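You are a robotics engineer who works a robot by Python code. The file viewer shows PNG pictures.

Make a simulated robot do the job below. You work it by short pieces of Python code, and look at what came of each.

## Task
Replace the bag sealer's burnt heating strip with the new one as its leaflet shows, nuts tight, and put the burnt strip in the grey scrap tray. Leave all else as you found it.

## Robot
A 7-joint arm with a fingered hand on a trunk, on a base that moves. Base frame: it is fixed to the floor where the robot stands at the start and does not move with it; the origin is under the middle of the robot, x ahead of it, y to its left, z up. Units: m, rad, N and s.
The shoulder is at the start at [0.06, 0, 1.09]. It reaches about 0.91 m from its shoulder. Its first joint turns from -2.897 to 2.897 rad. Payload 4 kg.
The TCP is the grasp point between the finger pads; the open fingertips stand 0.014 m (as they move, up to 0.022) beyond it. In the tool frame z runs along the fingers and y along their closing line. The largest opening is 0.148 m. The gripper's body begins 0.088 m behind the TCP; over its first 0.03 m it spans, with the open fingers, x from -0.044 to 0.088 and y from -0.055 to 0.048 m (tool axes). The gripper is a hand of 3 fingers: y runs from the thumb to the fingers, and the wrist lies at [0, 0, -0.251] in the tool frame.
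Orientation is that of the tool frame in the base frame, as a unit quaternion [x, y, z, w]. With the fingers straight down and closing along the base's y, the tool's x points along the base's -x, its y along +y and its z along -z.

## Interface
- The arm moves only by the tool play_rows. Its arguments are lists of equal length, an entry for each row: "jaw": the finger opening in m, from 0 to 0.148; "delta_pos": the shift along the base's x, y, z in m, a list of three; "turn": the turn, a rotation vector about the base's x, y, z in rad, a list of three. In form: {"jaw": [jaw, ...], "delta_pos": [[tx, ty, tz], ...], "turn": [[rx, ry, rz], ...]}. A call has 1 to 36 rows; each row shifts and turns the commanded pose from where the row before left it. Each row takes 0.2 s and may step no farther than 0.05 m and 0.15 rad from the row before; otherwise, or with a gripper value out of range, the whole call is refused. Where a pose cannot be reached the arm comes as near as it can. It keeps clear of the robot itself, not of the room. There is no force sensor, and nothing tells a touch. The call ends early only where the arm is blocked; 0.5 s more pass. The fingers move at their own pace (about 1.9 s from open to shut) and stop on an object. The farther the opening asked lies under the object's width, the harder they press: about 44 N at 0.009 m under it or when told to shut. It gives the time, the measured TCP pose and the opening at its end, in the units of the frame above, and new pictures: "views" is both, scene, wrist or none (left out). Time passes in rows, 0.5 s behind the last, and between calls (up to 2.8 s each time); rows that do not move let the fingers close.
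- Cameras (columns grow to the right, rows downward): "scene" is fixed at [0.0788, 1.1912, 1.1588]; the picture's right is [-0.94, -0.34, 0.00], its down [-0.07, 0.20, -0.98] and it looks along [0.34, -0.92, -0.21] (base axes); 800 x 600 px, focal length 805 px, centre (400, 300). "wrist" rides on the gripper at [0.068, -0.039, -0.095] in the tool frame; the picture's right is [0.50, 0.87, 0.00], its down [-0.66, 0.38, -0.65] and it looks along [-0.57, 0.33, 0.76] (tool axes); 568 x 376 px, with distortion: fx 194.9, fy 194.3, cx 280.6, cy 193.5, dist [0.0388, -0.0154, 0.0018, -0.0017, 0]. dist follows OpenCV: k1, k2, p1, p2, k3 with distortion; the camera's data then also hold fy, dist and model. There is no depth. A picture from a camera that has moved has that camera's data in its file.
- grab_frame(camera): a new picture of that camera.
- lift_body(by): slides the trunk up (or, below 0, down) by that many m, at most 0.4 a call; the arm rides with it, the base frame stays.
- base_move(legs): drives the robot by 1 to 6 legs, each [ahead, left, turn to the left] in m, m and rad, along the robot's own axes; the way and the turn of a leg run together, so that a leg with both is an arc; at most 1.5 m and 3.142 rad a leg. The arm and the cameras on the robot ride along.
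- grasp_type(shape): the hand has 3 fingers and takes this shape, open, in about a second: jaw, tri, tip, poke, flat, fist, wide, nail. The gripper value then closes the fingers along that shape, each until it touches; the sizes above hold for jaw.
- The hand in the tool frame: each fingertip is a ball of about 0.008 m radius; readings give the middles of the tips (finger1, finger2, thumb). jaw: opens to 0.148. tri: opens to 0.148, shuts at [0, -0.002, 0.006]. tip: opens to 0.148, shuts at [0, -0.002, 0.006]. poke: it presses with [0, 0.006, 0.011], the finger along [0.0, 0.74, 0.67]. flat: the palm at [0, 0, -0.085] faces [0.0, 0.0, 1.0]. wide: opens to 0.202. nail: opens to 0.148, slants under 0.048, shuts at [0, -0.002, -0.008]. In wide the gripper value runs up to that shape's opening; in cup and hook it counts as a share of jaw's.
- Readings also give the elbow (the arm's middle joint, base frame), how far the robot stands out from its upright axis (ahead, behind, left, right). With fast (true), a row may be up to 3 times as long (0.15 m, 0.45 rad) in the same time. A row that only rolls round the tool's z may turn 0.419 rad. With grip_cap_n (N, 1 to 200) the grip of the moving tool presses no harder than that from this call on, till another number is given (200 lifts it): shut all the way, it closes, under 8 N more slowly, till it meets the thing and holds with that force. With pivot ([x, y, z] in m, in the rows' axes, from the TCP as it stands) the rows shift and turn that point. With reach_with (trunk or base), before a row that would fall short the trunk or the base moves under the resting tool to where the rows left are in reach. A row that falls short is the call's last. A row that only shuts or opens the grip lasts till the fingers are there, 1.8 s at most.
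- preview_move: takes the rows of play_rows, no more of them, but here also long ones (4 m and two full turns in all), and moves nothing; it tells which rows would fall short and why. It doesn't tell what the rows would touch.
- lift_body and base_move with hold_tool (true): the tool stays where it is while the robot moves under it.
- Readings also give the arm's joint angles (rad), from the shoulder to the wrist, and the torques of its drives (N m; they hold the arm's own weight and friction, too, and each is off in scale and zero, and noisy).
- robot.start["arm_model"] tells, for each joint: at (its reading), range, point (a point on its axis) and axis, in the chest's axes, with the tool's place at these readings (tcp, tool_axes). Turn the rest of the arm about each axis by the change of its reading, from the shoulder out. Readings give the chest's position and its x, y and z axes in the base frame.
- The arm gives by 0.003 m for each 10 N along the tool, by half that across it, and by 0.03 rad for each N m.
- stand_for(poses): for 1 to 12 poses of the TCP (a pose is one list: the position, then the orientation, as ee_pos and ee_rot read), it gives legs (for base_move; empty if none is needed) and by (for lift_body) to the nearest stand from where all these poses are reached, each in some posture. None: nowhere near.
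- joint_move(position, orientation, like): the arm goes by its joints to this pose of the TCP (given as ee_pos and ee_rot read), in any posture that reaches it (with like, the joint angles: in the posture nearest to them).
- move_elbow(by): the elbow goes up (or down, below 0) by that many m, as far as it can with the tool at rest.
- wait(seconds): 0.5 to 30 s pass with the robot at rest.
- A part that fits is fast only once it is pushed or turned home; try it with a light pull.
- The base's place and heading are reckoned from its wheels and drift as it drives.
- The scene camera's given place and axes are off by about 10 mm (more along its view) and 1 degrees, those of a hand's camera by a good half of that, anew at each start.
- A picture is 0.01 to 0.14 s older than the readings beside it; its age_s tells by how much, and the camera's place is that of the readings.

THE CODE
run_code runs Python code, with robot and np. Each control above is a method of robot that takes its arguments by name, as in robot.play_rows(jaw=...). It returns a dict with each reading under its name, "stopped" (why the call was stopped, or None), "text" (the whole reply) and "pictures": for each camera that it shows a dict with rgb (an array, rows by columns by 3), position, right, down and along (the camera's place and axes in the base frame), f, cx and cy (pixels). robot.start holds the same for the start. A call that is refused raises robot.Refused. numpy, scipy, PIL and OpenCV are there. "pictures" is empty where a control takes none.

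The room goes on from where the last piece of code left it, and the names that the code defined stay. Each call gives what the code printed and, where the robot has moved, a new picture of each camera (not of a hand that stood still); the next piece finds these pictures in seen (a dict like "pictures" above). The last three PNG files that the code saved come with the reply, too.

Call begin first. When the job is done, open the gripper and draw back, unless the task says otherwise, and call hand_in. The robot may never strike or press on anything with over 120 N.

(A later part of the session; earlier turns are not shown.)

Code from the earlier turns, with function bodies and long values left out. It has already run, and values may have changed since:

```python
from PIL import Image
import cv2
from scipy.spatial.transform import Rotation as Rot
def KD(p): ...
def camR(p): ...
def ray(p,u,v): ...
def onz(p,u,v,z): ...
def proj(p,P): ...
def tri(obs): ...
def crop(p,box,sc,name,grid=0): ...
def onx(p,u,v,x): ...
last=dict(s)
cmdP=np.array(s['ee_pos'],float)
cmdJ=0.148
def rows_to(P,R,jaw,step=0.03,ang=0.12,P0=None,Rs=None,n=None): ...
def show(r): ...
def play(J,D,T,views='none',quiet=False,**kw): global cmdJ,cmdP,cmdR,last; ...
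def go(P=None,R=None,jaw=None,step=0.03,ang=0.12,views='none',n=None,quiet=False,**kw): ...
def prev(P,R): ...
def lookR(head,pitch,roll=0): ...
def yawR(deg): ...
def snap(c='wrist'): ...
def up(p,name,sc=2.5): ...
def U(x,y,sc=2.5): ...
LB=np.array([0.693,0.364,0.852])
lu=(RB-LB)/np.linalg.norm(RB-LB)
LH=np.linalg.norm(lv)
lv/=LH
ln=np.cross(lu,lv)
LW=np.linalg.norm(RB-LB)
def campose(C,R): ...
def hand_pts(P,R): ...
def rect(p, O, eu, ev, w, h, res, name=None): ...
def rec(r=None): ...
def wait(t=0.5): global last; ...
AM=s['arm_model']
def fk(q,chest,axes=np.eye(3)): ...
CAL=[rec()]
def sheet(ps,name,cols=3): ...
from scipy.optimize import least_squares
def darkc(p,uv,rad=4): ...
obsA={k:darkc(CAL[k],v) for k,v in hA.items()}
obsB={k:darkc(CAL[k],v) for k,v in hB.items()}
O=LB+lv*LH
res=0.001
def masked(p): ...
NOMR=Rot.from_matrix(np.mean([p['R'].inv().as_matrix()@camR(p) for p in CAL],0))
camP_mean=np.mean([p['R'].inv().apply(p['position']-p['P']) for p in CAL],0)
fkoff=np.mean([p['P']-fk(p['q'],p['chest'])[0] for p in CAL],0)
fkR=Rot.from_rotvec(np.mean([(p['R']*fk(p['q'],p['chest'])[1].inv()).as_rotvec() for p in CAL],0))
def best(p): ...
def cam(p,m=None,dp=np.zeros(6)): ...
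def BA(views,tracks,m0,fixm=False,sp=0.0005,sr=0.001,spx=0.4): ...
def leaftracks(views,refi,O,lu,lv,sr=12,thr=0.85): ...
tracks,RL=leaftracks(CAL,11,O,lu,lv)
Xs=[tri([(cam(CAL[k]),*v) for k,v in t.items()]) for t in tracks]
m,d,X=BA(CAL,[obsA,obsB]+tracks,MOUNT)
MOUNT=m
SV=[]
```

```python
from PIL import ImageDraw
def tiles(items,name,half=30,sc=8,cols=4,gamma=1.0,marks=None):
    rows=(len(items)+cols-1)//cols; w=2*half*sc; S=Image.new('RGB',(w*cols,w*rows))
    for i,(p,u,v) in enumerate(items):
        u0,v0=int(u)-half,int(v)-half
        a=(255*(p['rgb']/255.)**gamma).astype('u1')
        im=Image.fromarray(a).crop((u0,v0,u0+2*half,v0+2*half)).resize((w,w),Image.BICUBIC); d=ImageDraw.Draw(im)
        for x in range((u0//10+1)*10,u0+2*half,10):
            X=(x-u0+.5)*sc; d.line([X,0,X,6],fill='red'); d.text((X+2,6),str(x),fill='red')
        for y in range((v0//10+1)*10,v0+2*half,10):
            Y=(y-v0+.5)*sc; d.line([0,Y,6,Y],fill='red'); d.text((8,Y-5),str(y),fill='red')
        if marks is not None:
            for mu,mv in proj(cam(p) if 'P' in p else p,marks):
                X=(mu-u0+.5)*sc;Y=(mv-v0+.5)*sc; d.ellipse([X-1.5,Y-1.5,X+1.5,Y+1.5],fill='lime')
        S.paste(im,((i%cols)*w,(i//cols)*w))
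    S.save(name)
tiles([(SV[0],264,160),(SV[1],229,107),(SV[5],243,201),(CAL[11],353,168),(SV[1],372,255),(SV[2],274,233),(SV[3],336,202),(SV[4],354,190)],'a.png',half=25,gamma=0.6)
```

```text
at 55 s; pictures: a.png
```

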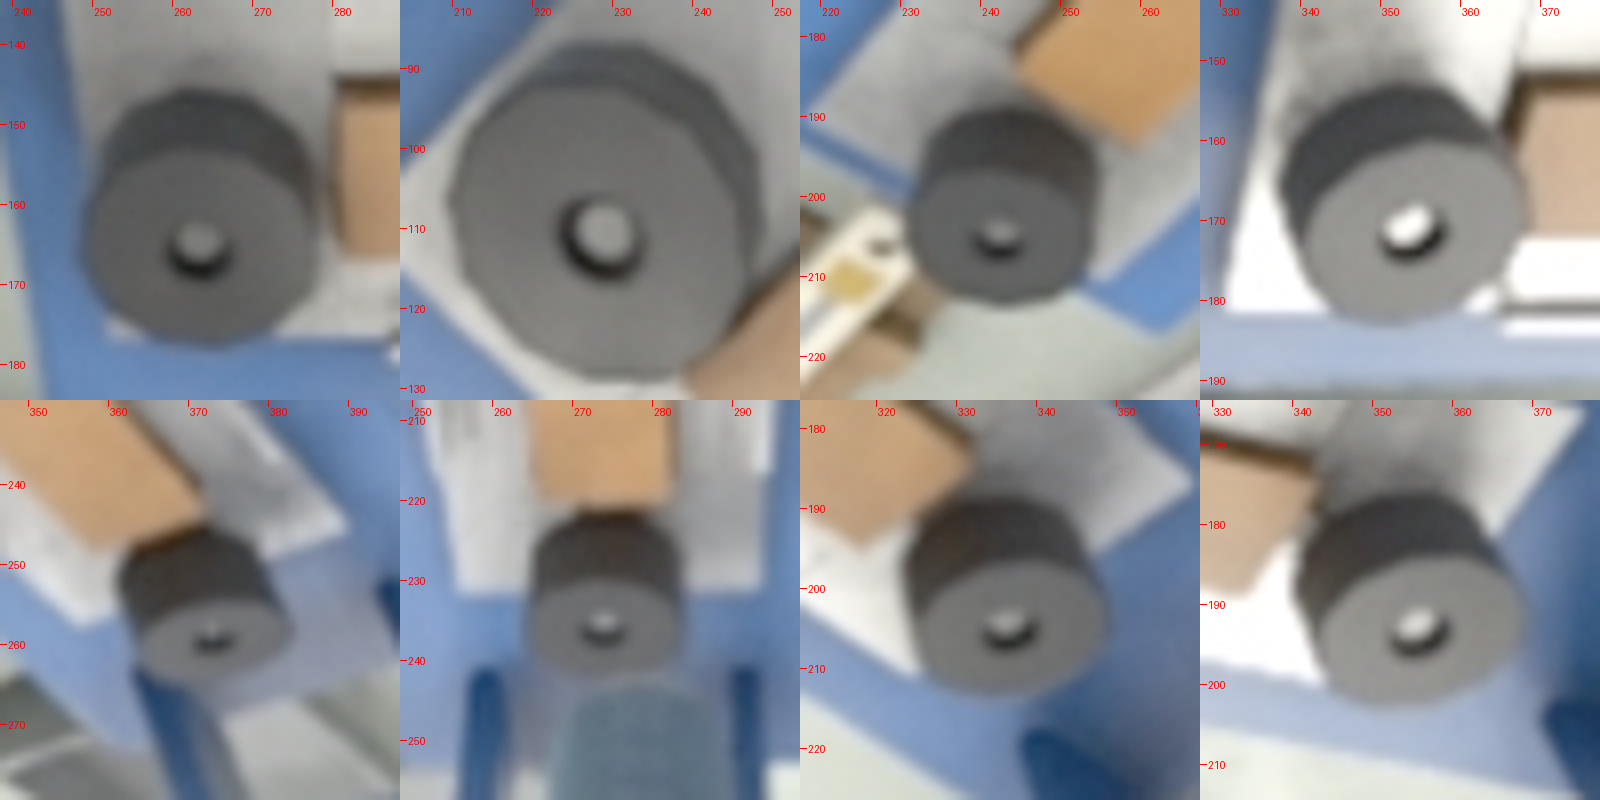

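```python
def T(obs): 
    X,e=tri([(cam(p),u,v) for p,u,v in obs]); return X,e
NR,e=T([(SV[0],263.4,165.5),(SV[1],228.75,111.25),(SV[5],242.5,205.25),(CAL[11],354.1,171.5)]);print(NR,e)
NL,e=T([(SV[1],373.1,259.5),(SV[2],274,236.1),(SV[3],336.75,205.1),(SV[4],356,193.4)]);print(NL,e)
ea=NL-NR; print(np.linalg.norm(ea)); ea[2]=0; ea/=np.linalg.norm(ea); en=np.array([ea[1],-ea[0],0]); ez=np.array([0,0,1.]); HEAD=np.degrees(np.arctan2(en[1],en[0])); print(HEAD)
C0=(NL+NR)/2; C0[2]=0
def SF(a,n,z): return C0+ea*a+en*n+ez*z
def toS(X): X=np.array(X)-C0; return np.array([X@ea,X@en,X[...,2]]).T
def top(p,z,a0=-0.14,a1=0.2,n0=-0.055,n1=0.055,res=0.00025,gamma=0.8,tick=0.01):
    im=rect(cam(p),SF(a1,n1,z),-ea,-en,a1-a0,n1-n0,res); im=Image.fromarray((255*(im/255.)**gamma).astype('u1')); d=ImageDraw.Draw(im)
    for a in np.arange(np.ceil(a0/tick),a1/tick)*tick:
        X=(a1-a)/res; d.line([X,0,X,6],fill='red'); d.text((X+1,6),'%d'%round(a*1000),fill='red')
        for n in np.arange(np.ceil(n0/tick),n1/tick)*tick:
            Y=(n1-n)/res; d.point([X,Y],fill='red')
    for n in np.arange(np.ceil(n0/tick),n1/tick)*tick:
        Y=(n1-n)/res; d.line([0,Y,6,Y],fill='red'); d.text((8,Y-5),'%d'%round(n*1000),fill='red')
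    return im
def vstack(ims,name):
    S=Image.new('RGB',(max(i.width for i in ims),sum(i.height for i in ims)));y=0
    for i in ims: S.paste(i,(0,y));y+=i.height
    S.save(name)
vstack([top(SV[k],NR[2]-0.014) for k in (0,1,3,4)],'a.png')
```

```text
[0.6161 0.1294 0.943 ] [0.0003, 0.0003, 0.0002, 0.0008]
[0.574  0.3658 0.9418] [0.0002, 0.0003, 0.0001, 0.0004]
0.24021573340672595
10.09722802676953
at 55 s; pictures: a.png
```

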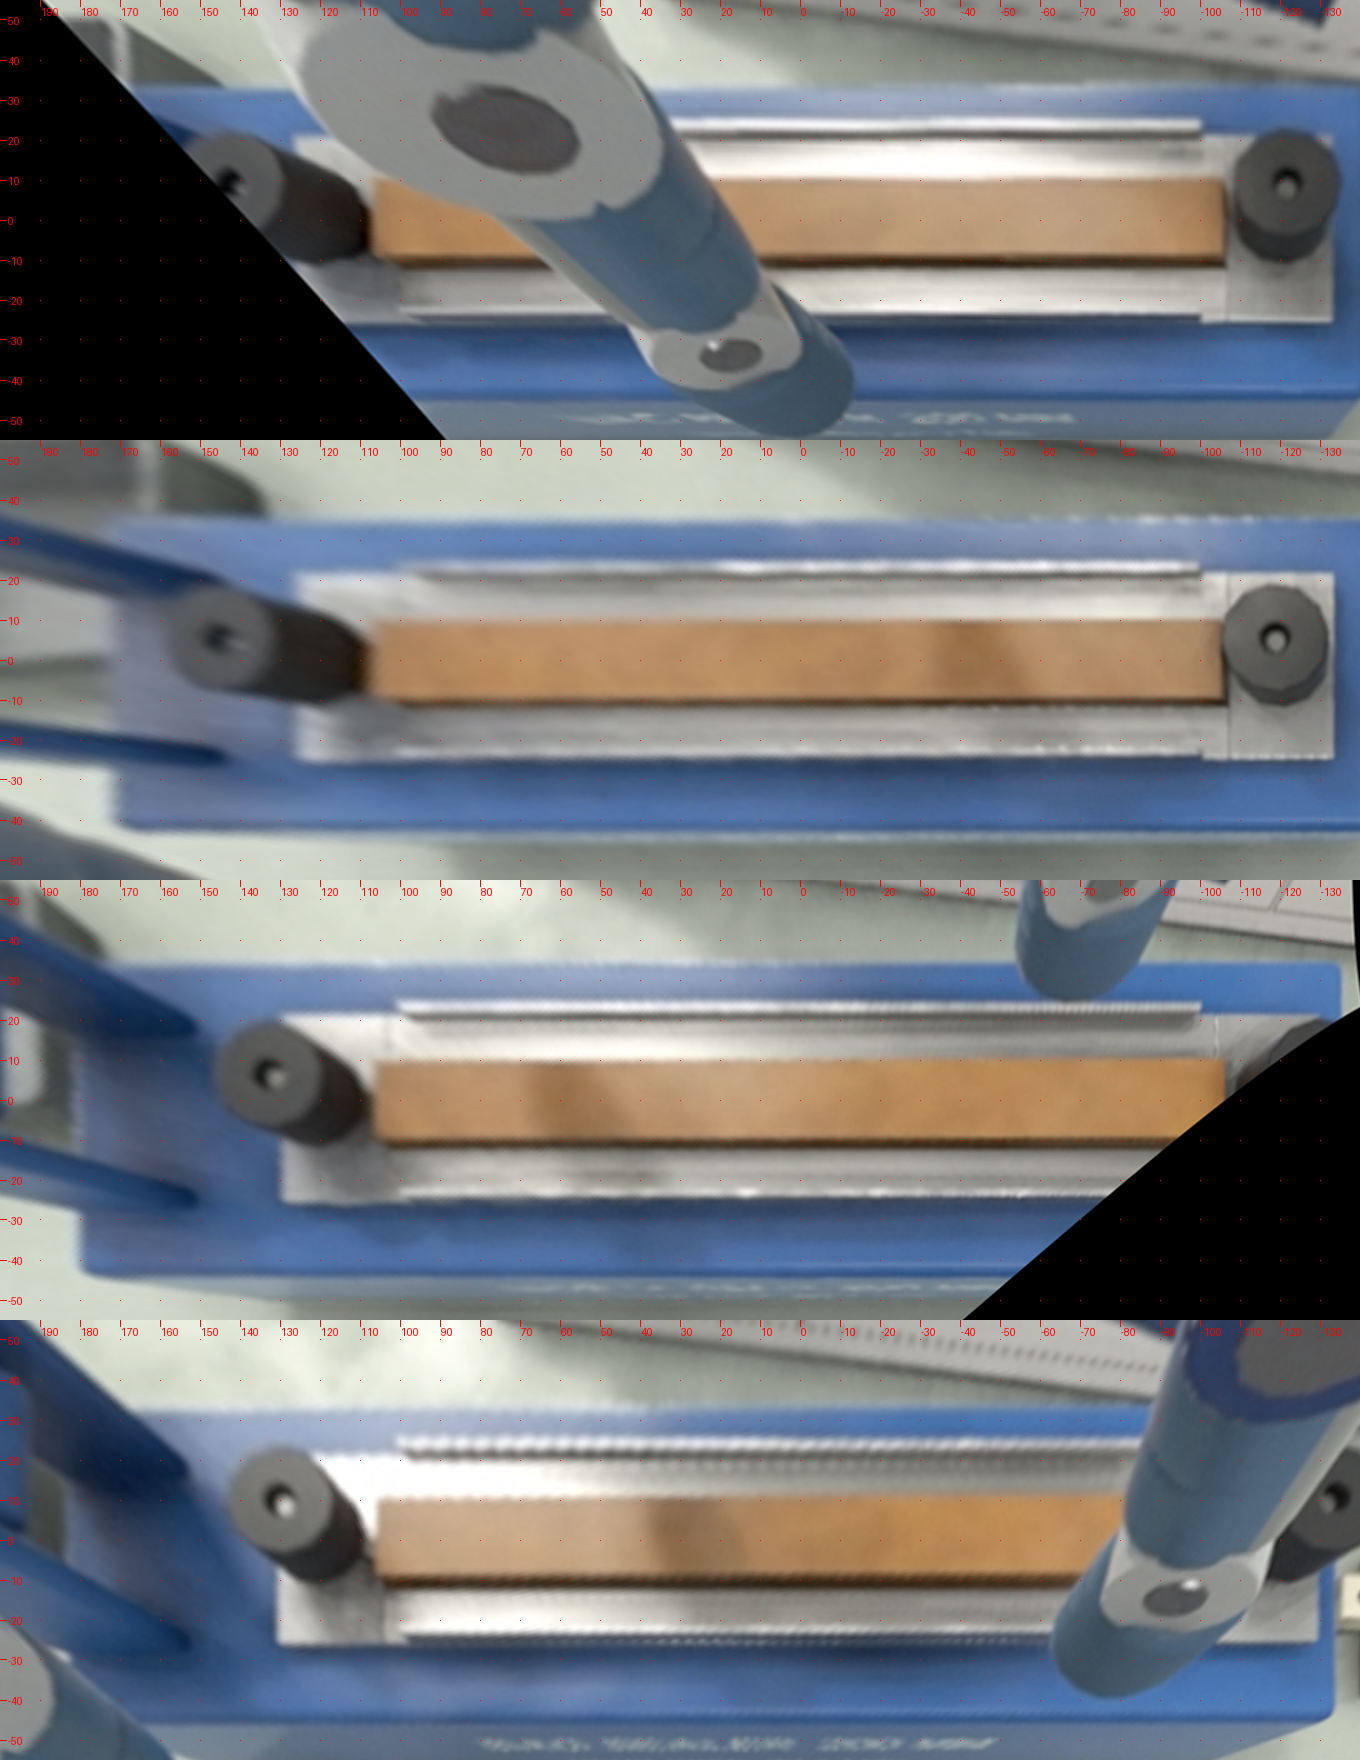

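```python
ZT=NR[2]-0.014
def Tt(obs,z=ZT):
    o=[(p,*proj(cam(p),SF(a/1000,n/1000,z))[0]) for p,a,n in obs]; X,e=T(o); return np.round(toS(X)*1000,1),e
print('frame corner L far',Tt([(SV[0],126,21),(SV[1],125.5,21.7),(SV[3],130.5,21.5)]))
print('frame corner L near',Tt([(SV[1],125.5,-25),(SV[3],129.5,-25.7),(SV[4],131,-26)]))
print('frame corner R near',Tt([(SV[0],-133.2,-25.5),(SV[1],-133.2,-24.8),(SV[4],-129.5,-25.5)]))
print('cover R near',Tt([(SV[0],-106,-9.5),(SV[1],-105.8,-9.5),(SV[3],-106,-9.5)]))
print('cover L far',Tt([(SV[0],106,10),(SV[1],106,9.7),(SV[3],106,9.3),(SV[4],106,10)]))
print('lip L far',Tt([(SV[1],101,24),(SV[3],101,24.5),(SV[4],101,25.5)]))
print('bracket near',Tt([(SV[1],143,-25),(SV[3],150.5,-25),(SV[4],152,-26.5)]))
# side view of the lever on the plane n=0
def side(p,n,a0=0.06,a1=0.3,z0=0.9,z1=1.15,res=0.0004,gamma=0.7):
    im=rect(cam(p) if 'P' in p else p,SF(a1,n,z1),-ea,-ez,a1-a0,z1-z0,res); im=Image.fromarray((255*(im/255.)**gamma).astype('u1')); d=ImageDraw.Draw(im)
    for a in np.arange(np.ceil(a0/.02),a1/.02)*.02:
        X=(a1-a)/res; d.text((X+1,6),'%d'%round(a*1000),fill='red')
        for z in np.arange(np.ceil(z0/.02),z1/.02)*.02:
            Y=(z1-z)/res; d.ellipse([X-1,Y-1,X+1,Y+1],fill='red'); d.text((2,Y-5),'%d'%round(z*1000),fill='red')
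    return im
go([0.55,0.24,1.04],yawR(-10),quiet=True)
go([0.43,0.34,1.04],lookR(12,25),quiet=True); wait(.5); LV=[rec()]
go([0.42,0.40,1.03],lookR(10,30),quiet=True); wait(.5); LV.append(rec())
up(LV[0],'a.png')
ims=[side(p,-0.012) for p in LV]; S=Image.new('RGB',(ims[0].width*2,ims[0].height)); S.paste(ims[0],(0,0));S.paste(ims[1],(ims[0].width,0));S.save('b.png')
```

```text
frame corner L far (array([135.9,  25.1, 923. ]), [0.0005, 0.0003, 0.0002])
frame corner L near (array([134.4, -24. , 924. ]), [0.0001, 0.0003, 0.0004])
frame corner R near (array([-133.5,  -23.8,  925. ]), [0.0004, 0.0003, 0.0003])
cover R near (array([-105.9,   -9.6,  929.1]), [0.0001, 0.0001, 0.0])
cover L far (array([105.9,   9.7, 929.1]), [0.0002, 0.0, 0.0004, 0.0002])
lip L far (array([100.3,  24. , 929.9]), [0.0005, 0.0001, 0.0006])
bracket near (array([159.1, -22.9, 920.7]), [0.0005, 0.0003, 0.0002])
at 61 s; pictures: scene, wrist, a.png, b.png
```

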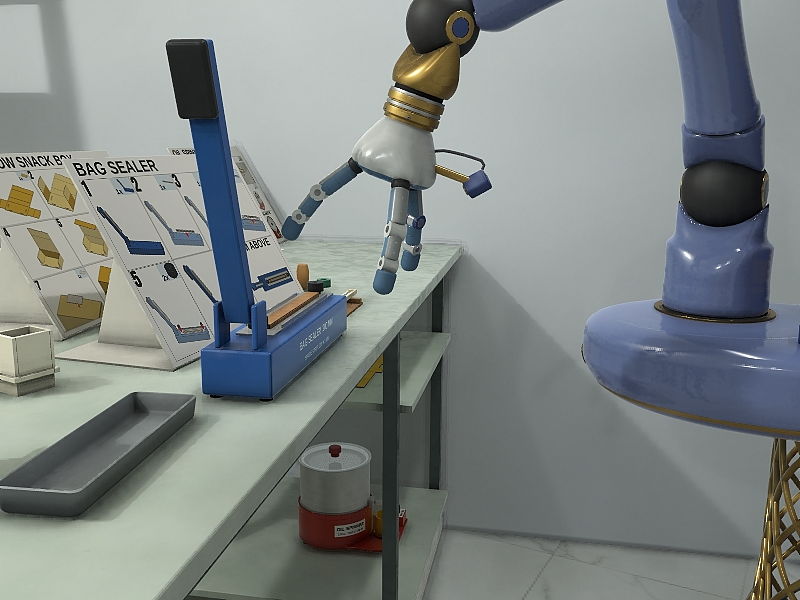

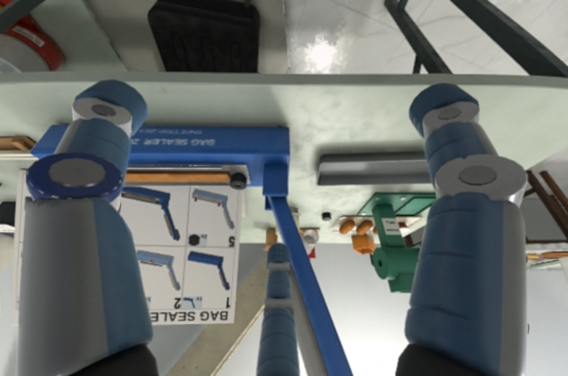

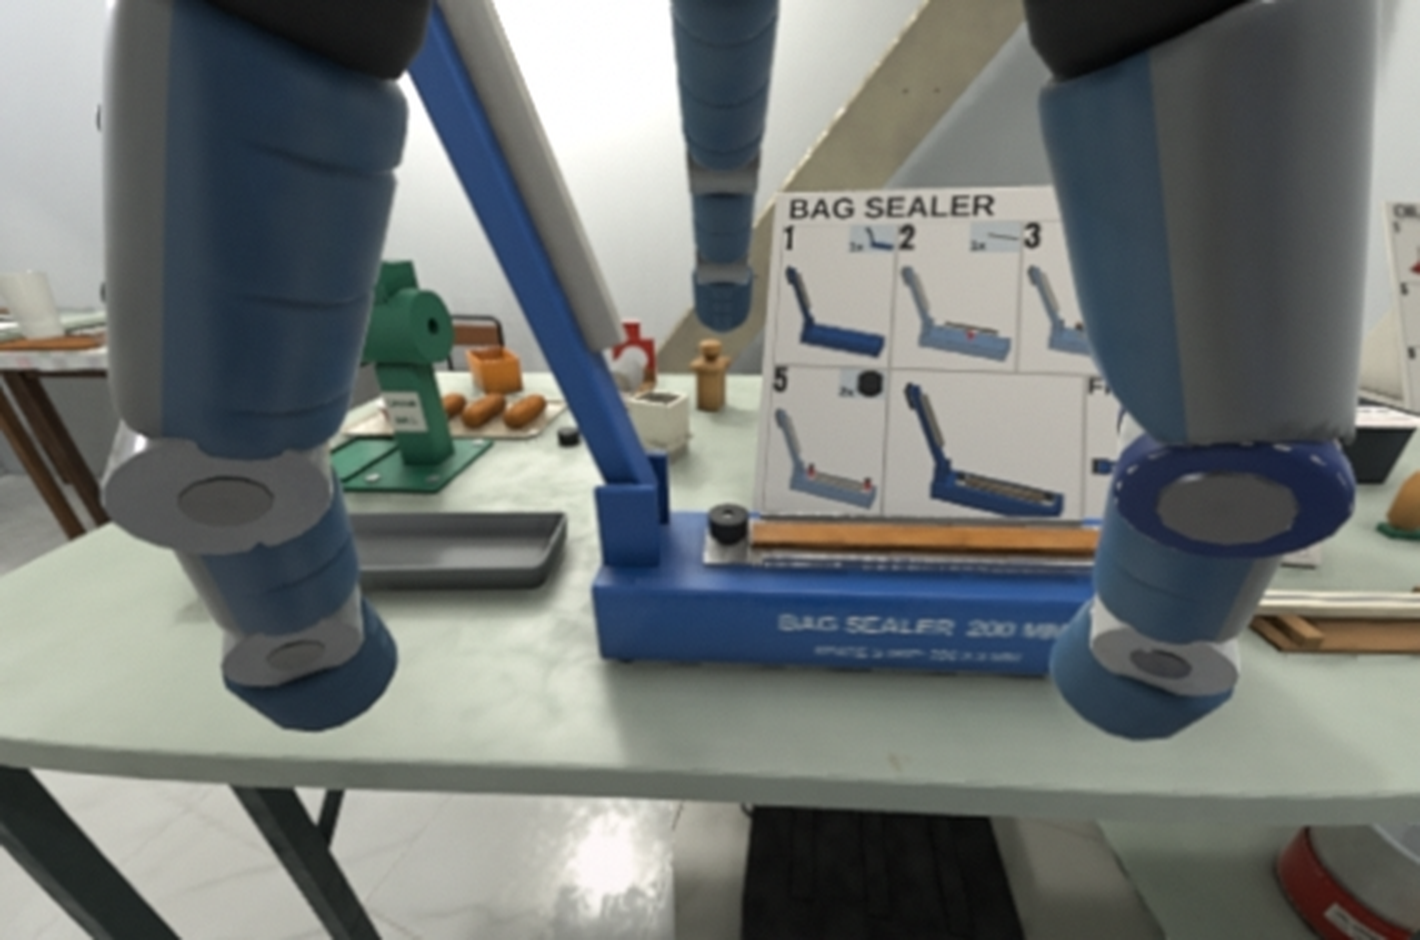

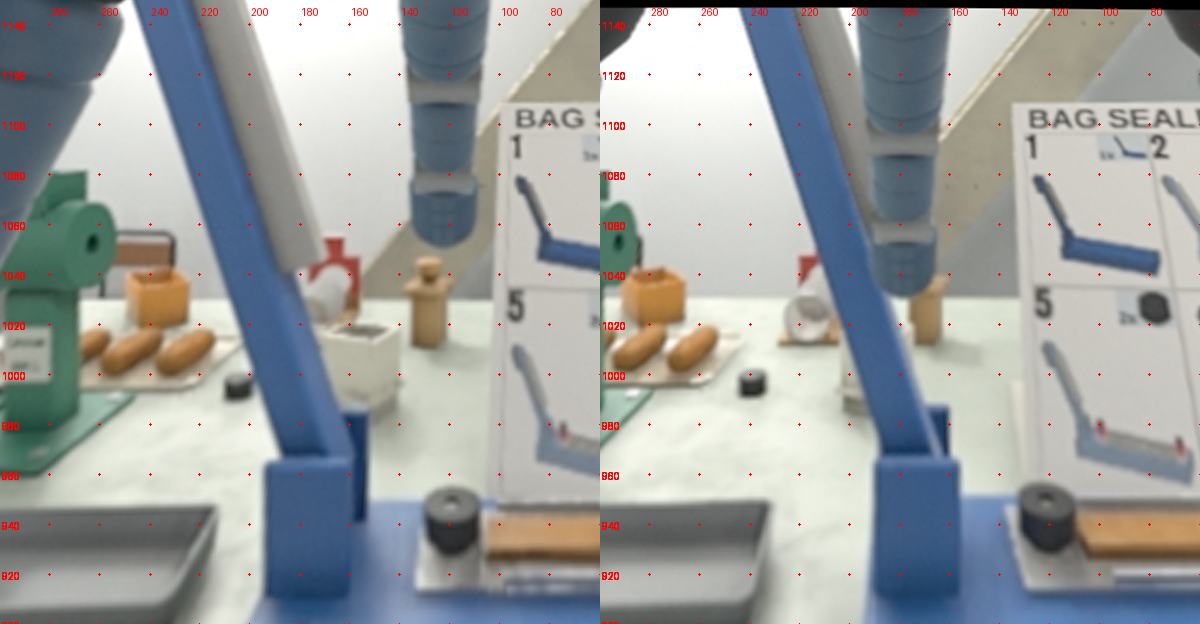

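```python
go([0.36,0.40,1.03],yawR(-70),quiet=True)
def shape(n):
    global last,cmdJ
    last=robot.grasp_type(shape=n); cmdJ=0.148; print(n,last['grip_width'],last['fingertips']); return last
def grip(w,**kw):
    r=play([w],[[0,0,0]],[[0,0,0]],quiet=True,**kw); r=wait(0.5); print('grip',w,'->',r['grip_width'],r['fingertips']); return r
ims=[];wi=[]
for sh in ['jaw','tri','tip','nail']:
    shape(sh)
    for w in (0.04,0.022):
        grip(w); ims.append(snap('scene')); wi.append(rec())
u,v=proj(ims[0],cmdP)[0]; print(u,v)
S=Image.new('RGB',(1760,1200))
for i,p in enumerate(ims):
    S.paste(Image.fromarray(p['rgb']).crop((int(u)-85,int(v)-200,int(u)+91,int(v)+40)).resize((440,600),Image.BICUBIC),((i//2)*440,(i%2)*600))
S.save('a.png'); sheet(wi,'b.png')
```

```text
jaw 0.1479 [[0.0709, 0.0416, 0.0055], [-0.07, 0.0411, 0.006], [-0.0008, -0.082, 0.0063]]
grip 0.04 -> 0.0399 [[0.0243, 0.0135, 0.0056], [-0.0242, 0.0135, 0.0058], [-0.0004, -0.0281, 0.0056]]
grip 0.022 -> 0.0218 [[0.0158, 0.0082, 0.0063], [-0.0152, 0.0089, 0.0056], [-0.0002, -0.019, 0.0064]]
tri 0.1394 [[0.0704, 0.0393, 0.0073], [-0.0695, 0.0406, 0.0065], [-0.0005, -0.0817, 0.0055]]
grip 0.04 -> 0.0402 [[0.0238, 0.0136, 0.0064], [-0.0235, 0.0147, 0.0058], [-0.0003, -0.0289, 0.0061]]
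grip 0.022 -> 0.022 [[0.0166, 0.0089, 0.006], [-0.0163, 0.0095, 0.0058], [0.0002, -0.0188, 0.0061]]
tip 0.1391 [[0.0699, 0.0401, 0.0075], [-0.0696, 0.0395, 0.0074], [0.0002, -0.0801, 0.0061]]
grip 0.04 -> 0.0396 [[0.0238, 0.014, 0.0061], [-0.0238, 0.0144, 0.0052], [-0.0011, -0.0276, 0.0057]]
grip 0.022 -> 0.0219 [[0.0156, 0.0089, 0.0062], [-0.0168, 0.0085, 0.0065], [0.0004, -0.0198, 0.0057]]
nail 0.1388 [[0.0695, 0.0403, 0.0066], [-0.0699, 0.0409, 0.0074], [0.0, -0.0802, 0.0063]]
grip 0.04 -> 0.0395 [[0.0237, 0.0138, -0.0086], [-0.024, 0.0144, -0.0088], [-0.0004, -0.0282, -0.008]]
grip 0.022 -> 0.0216 [[0.0157, 0.01, -0.0084], [-0.0158, 0.0093, -0.0082], [0.0005, -0.019, -0.0077]]
408.24325427336515 249.99518123123383
at 87 s; pictures: scene, wrist, a.png, b.png
```

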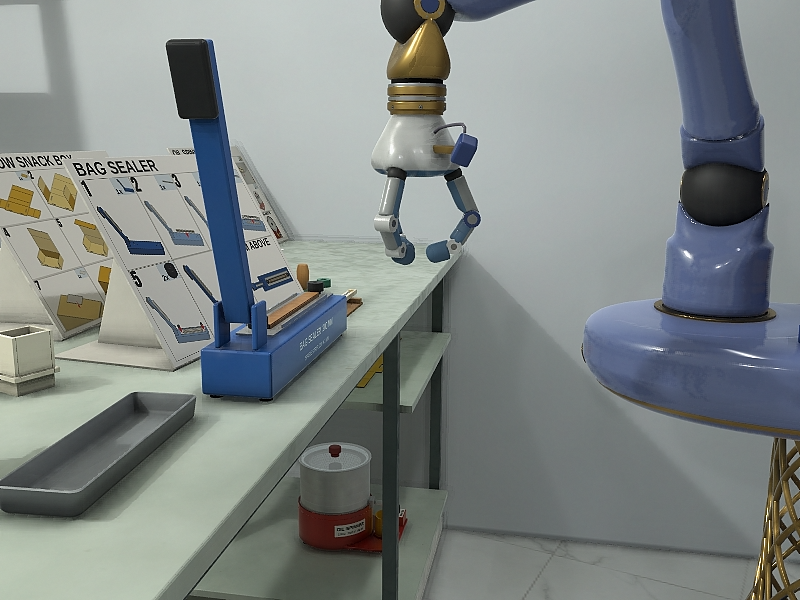

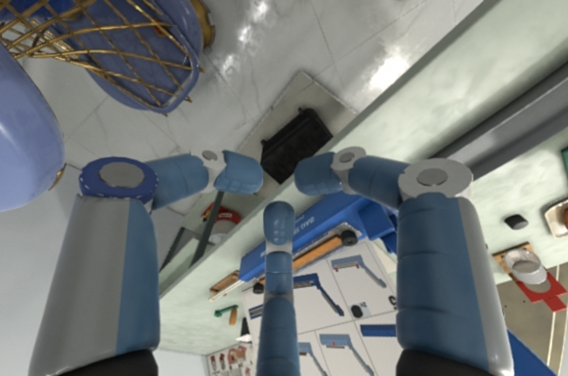

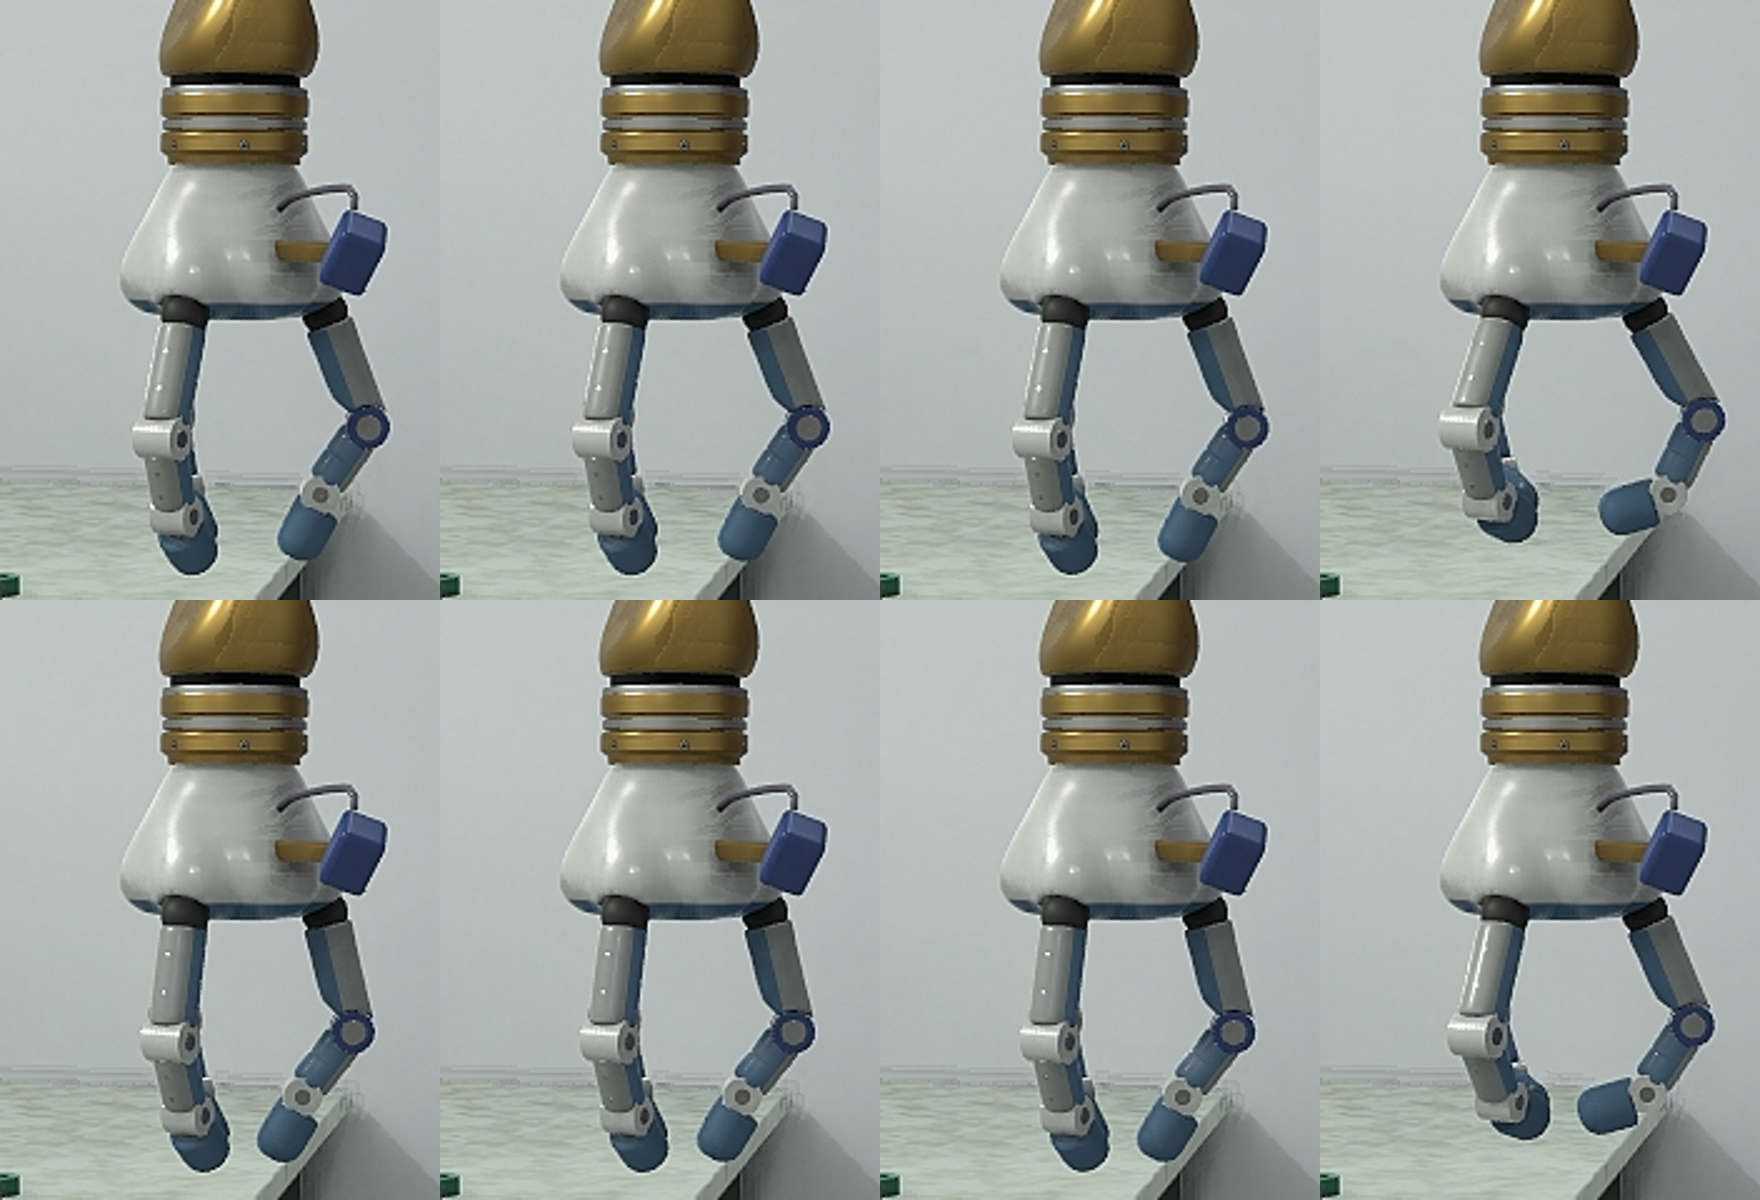

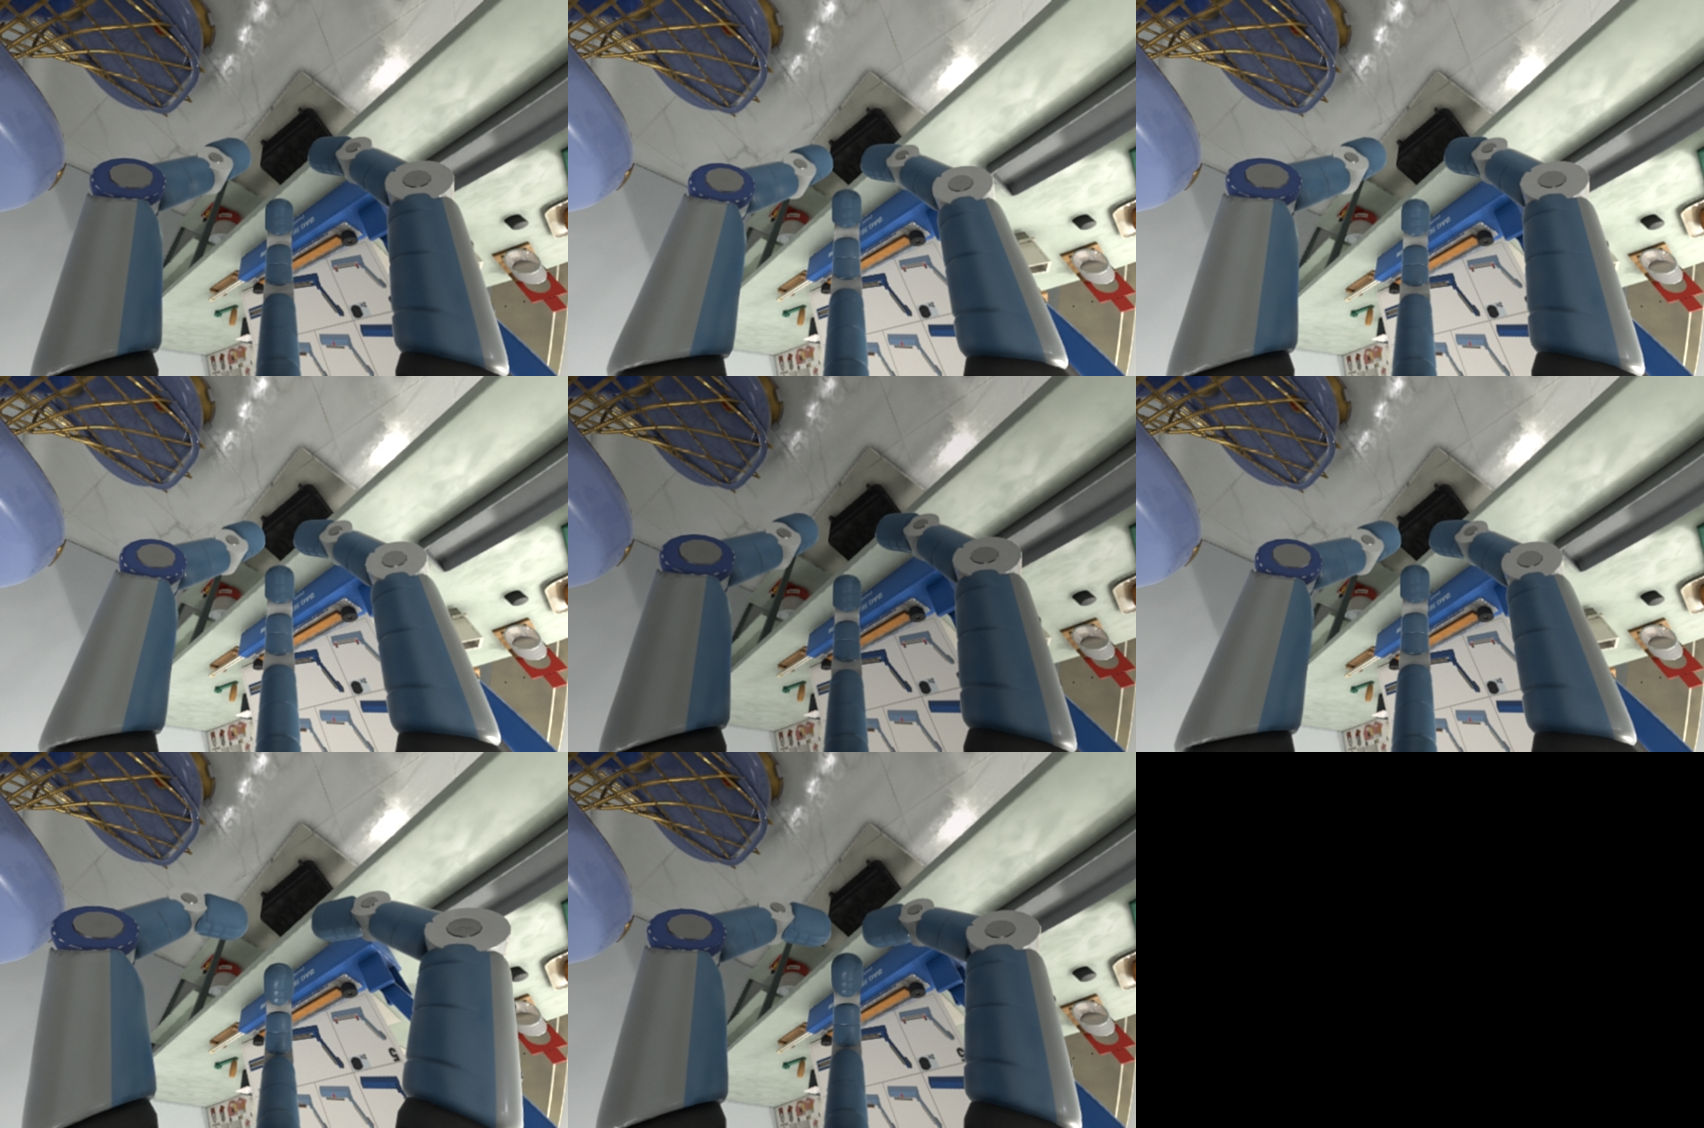

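```python
import time
shape('jaw'); grip(0.0)
def jac(q):
    Tm=np.eye(4);ax=[];pt=[]
    for i in range(7):
        a=np.array(AM['axis'][i]);a=a/np.linalg.norm(a);p0=np.array(AM['point'][i])
        ax.append(Tm[:3,:3]@a);pt.append(Tm[:3,:3]@p0+Tm[:3,3])
        Ri=Rot.from_rotvec(a*(q[i]-AM['at'][i])).as_matrix();Ti=np.eye(4);Ti[:3,:3]=Ri;Ti[:3,3]=p0-Ri@p0;Tm=Tm@Ti
    P=Tm[:3,:3]@np.array(AM['tcp'])+Tm[:3,3]
    return np.array([np.r_[np.cross(a,P-p),a] for a,p in zip(ax,pt)]).T
def meas(r=None):
    r=last if r is None else r
    f,Rf=fk(r['joint angles'],r['chest position'])
    return (np.array(r['ee_pos'])+f+fkoff)/2, Rot.concatenate([Rot.from_quat(r['ee_rot']),fkR*Rf]).mean()
def fz(r,t0):
    Jz=jac(r['joint angles'])[2]; dt=np.array(r['joint torques'])-t0; w=np.array([1,1,1,3,6,6,6.])
    return -np.sum(w*w*Jz*dt)/np.sum(w*w*Jz*Jz)
def probe(n,dz=0.001,flim=5,**kw):
    t0=None
    for i in range(n):
        r=go(cmdP-ez*dz,quiet=True,**kw)
        if t0 is None: t0=np.array(r['joint torques'])
        P,R=meas(); F=fz(r,t0)
        print('cmdz %.1f z %.1f d %.1f Fz %.1f'%(cmdP[2]*1e3,P[2]*1e3,(P[2]-cmdP[2])*1e3,F),r['joint torques'],'tipz',[round(t[2]*1e3,1) for t in r['fingertips']])
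        if F>flim: break
go([0.45,0.25,1.03],yawR(-21),quiet=True)
go(SF(-0.02,0,1.0),yawR(-21),quiet=True)
go(SF(-0.02,0,0.953),step=0.01); wait(1)
probe(16)
```

```text
jaw 0.1395 [[0.07, 0.0403, 0.0062], [-0.0696, 0.0399, 0.0059], [0.0005, -0.0807, 0.0064]]
grip 0.0 -> 0.0001 [[0.0051, 0.0031, 0.0065], [-0.0045, 0.003, 0.0058], [-0.0006, -0.0053, 0.0043]]
t 98.9 pos [0.6006 0.2259 0.9527] err mm [ 2.1 -2.  -0.3] rerr [ 0.002 -0.     0.005] w 0.0001 stop None
   q [-0.637, 0.867, -0.463, 1.134, 0.37, 1.22, -1.016] tau [-0.54, -20.75, -2.17, -5.29, -0.02, 0.05, 0.02] elbow [0.2914, 0.1523, 1.2845]
cmdz 952.0 z 952.5 d 0.5 Fz -0.0 [-0.22, -19.89, -2.03, -5.76, 0.02, 0.08, 0.05] tipz [6.5, 5.8, 4.9]
cmdz 951.0 z 950.8 d -0.2 Fz 1.1 [-0.07, -20.06, -2.27, -5.27, 0.0, 0.07, -0.01] tipz [6.5, 5.8, 4.9]
cmdz 950.0 z 949.8 d -0.2 Fz 0.5 [-0.17, -20.18, -2.05, -5.49, -0.02, 0.04, 0.01] tipz [6.5, 5.8, 4.9]
cmdz 949.0 z 948.2 d -0.8 Fz 1.0 [-0.21, -20.24, -2.24, -5.25, 0.0, 0.07, 0.0] tipz [6.5, 5.8, 4.9]
cmdz 948.0 z 948.2 d 0.2 Fz 0.7 [0.19, -19.61, -2.06, -5.52, 0.0, 0.16, 0.05] tipz [6.5, 5.8, 4.9]
cmdz 947.0 z 947.9 d 0.9 Fz -0.1 [-0.17, -19.82, -1.91, -5.82, 0.01, 0.07, 0.04] tipz [6.5, 5.8, 4.9]
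cmdz 946.0 z 946.6 d 0.6 Fz 0.5 [-0.56, -20.55, -2.02, -5.4, 0.0, 0.11, 0.01] tipz [6.5, 5.8, 4.9]
cmdz 945.0 z 946.2 d 1.2 Fz 3.9 [-0.19, -17.97, -1.54, -4.54, -0.01, -0.04, 0.02] tipz [6.5, 5.8, 4.9]
cmdz 944.0 z 945.6 d 1.6 Fz 6.2 [0.0, -16.57, -1.28, -3.91, 0.04, -0.02, 0.01] tipz [6.5, 5.8, 4.9]
at 104 s; pictures: scene, wrist
```

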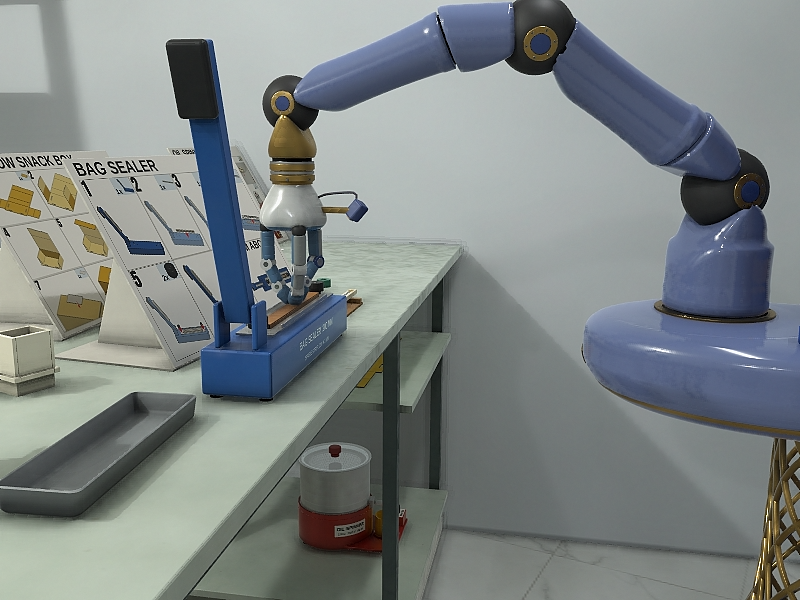

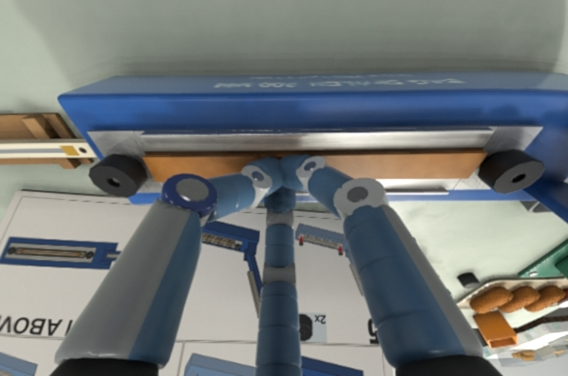

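```python
go(cmdP+ez*0.04,step=0.01,quiet=True)
TIPD=0.0173
CUR_YAW=-21
def yaw_now(): return CUR_YAW
def goy(P=None,yaw=None,jaw=None,step=0.03,dang=7,quiet=True,**kw):
    # move with the tool upright, yaw not wrapped
    global CUR_YAW
    P=cmdP if P is None else np.array(P,float); yaw=CUR_YAW if yaw is None else yaw
    d=P-cmdP; dy=yaw-CUR_YAW
    n=max(1,int(np.ceil(max(np.linalg.norm(d)/step,abs(dy)/dang)-1e-9)))
    r=play([cmdJ if jaw is None else jaw]*n,[(d/n).tolist()]*n,[[0,0,float(np.radians(dy)/n)]]*n,quiet=quiet,**kw); CUR_YAW=yaw; return r
def here():
    wait(0.5); p=rec(); cam(p); return p
def yaw_of(R):
    y=R.apply([0,1,0]); return np.degrees(np.arctan2(y[1],y[0]))-90
def servo(P,it=2,tol=0.0005,zs=True):
    for i in range(it):
        p=here(); e=np.array(P)-p['bP']
        if not zs: e[2]=0
        if np.linalg.norm(e)<tol: break
        goy(cmdP+e)
    else: p=here()
    print('servo res mm',np.round((p['bP']-P)*1e3,1),'off',np.round((cmdP-p['bP'])*1e3,1),'tilt',np.round(p['bR'].apply([0,0,1])[:2],4),'yaw %.2f'%yaw_of(p['bR']))
    return p
grip(0.036)
goy([NR[0],NR[1],0.985],-190,quiet=False)
p=servo([NR[0],NR[1],0.97])
def circ(C,r,n=24): return np.array([[C[0]+r*np.cos(t),C[1]+r*np.sin(t),C[2]] for t in np.linspace(0,2*np.pi,n,endpoint=False)])
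tiles([(p,280,170)],'a.png',half=70,cols=1,gamma=0.7,marks=np.vstack([circ(NR,0.012),[NR]]))
```

```text
grip 0.036 -> 0.036 [[0.0221, 0.0137, 0.0059], [-0.0217, 0.0134, 0.0058], [-0.0006, -0.0262, 0.0061]]
t 112.2 pos [0.6172 0.1284 0.9847] err mm [ 1.1 -1.  -0.3] rerr [-0.002 -0.004  0.002] w 0.036 stop None
   q [-0.74, 0.977, -1.056, 1.18, 0.82, 1.401, 1.527] tau [-0.55, -19.36, -4.93, -4.07, -0.03, -0.04, 0.0] elbow [0.2958, 0.1712, 1.2647]
servo res mm [ 0.3 -0.3  0.3] off [-3.2  0.1  0.7] tilt [ 0.0041 -0.0012] yaw -189.65
at 115 s; pictures: scene, wrist, a.png
```

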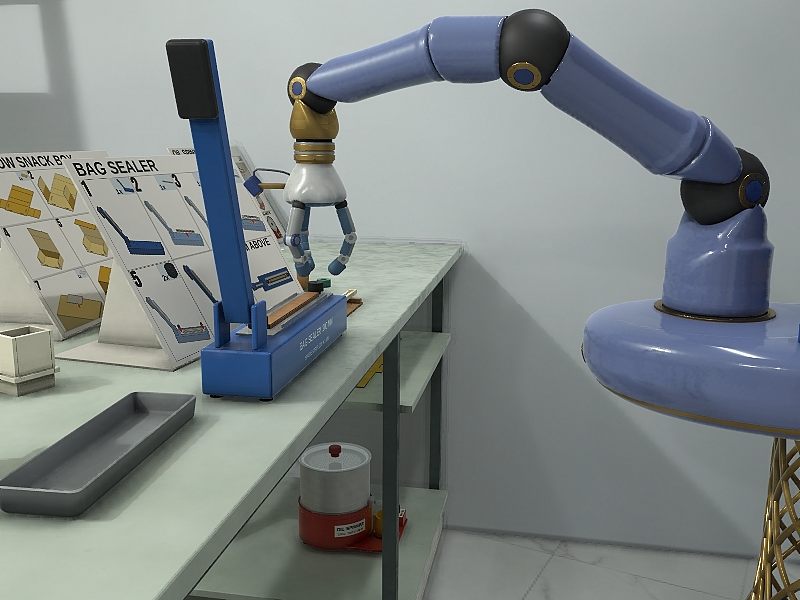

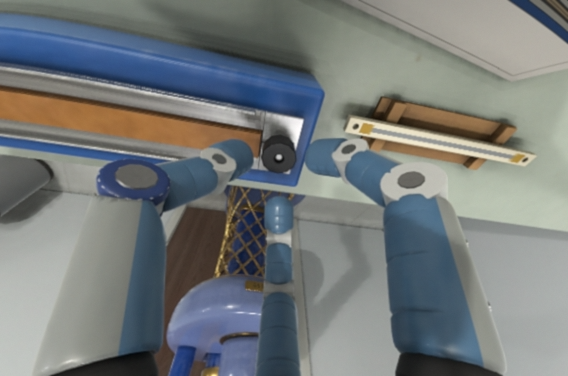

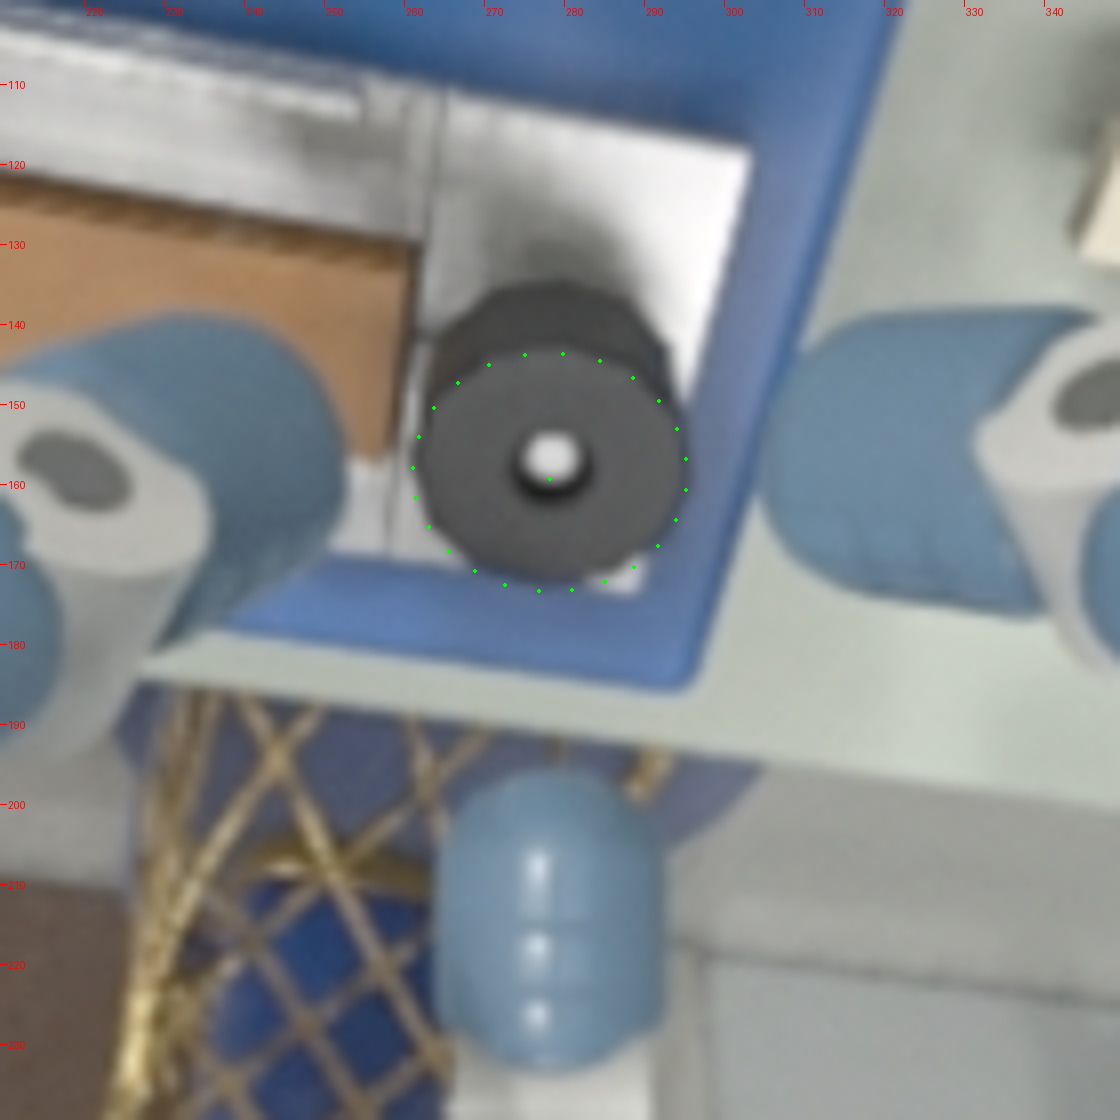

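```python
goy(cmdP-ez*0.0215,step=0.007)
p=servo([NR[0],NR[1],0.9485],it=1)
def st(tag='',t0=None):
    P,R=meas(); r=last; tau=np.array(r['joint torques'])
    print(tag,'yaw %.1f/%.1f'%(CUR_YAW,yaw_of(R)),'S',np.round(toS(P)*1e3,1),'d',np.round((P-cmdP)*1e3,1),'w',r['grip_width'],'tau',r['joint torques'],'' if t0 is None else 'Fz %.1f'%fz(r,t0),'tr',[round(float(np.hypot(t[0],t[1]))*1e3,1) for t in r['fingertips']],'tz',[round(t[2]*1e3,1) for t in r['fingertips']])
st('before'); t0=np.array(last['joint torques'])
grip(0.0,grip_cap_n=30); st('gripped',t0); pa=here()
for i in range(3):
    goy(yaw=CUR_YAW+10,dang=4); st('turn',t0)
pb=here(); st('rest',t0)
tiles([(p,280,180),(pa,280,180),(pb,280,180)],'a.png',half=50,sc=6,cols=3,gamma=0.6)
```

```text
servo res mm [-0.1  0.4 -0.6] off [-0.7 -0.4  2.1] tilt [ 0.0039 -0.0007] yaw -189.60
before yaw -190.0/-189.6 S [-119.5   -0.2  947.8] d [ 0.5  0.5 -2.2] w 0.036 tau [-0.24, -19.42, -4.97, -3.9, 0.01, 0.03, 0.03]  tr [26.0, 26.4, 26.2] tz [5.9, 6.1, 6.1]
grip 0.0 -> 0.0196 [[0.014, 0.0088, 0.0052], [-0.0136, 0.0089, 0.0059], [0.0004, -0.0165, 0.0054]]
gripped yaw -190.0/-189.6 S [-119.7    0.7  946.4] d [ 1.4  0.4 -3.5] w 0.0196 tau [-0.26, -23.62, -6.57, -5.98, 0.29, -0.34, 0.07] Fz -9.0 tr [16.5, 16.3, 16.5] tz [5.2, 5.9, 5.4]
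turn yaw -180.0/-180.0 S [-121.3    1.1  945.7] d [ 2.1 -1.  -4.2] w 0.0201 tau [-0.73, -23.71, -6.32, -5.91, 0.12, 0.29, -0.03] Fz -8.6 tr [15.4, 16.6, 17.1] tz [4.7, 4.7, 5.2]
turn yaw -170.0/-170.0 S [-121.9    1.4  945.8] d [ 2.5 -1.6 -4.2] w 0.0201 tau [-0.18, -23.08, -5.57, -5.92, -0.15, 0.31, -0.12] Fz -7.9 tr [14.3, 16.6, 17.1] tz [4.8, 4.7, 5.2]
turn yaw -160.0/-160.1 S [-121.9    0.9  946.4] d [ 2.  -1.6 -3.6] w 0.0201 tau [-1.86, -24.04, -4.65, -6.04, 0.33, 0.52, -0.08] Fz -8.4 tr [15.0, 16.0, 17.1] tz [5.1, 4.9, 5.2]
rest yaw -160.0/-160.0 S [-121.7    0.9  946.1] d [ 1.9 -1.4 -3.9] w 0.02 tau [-1.23, -23.93, -5.53, -6.82, 0.44, -0.15, -0.07] Fz -10.7 tr [15.0, 16.5, 17.1] tz [5.1, 4.5, 5.2]
at 124 s; pictures: scene, wrist, a.png
```

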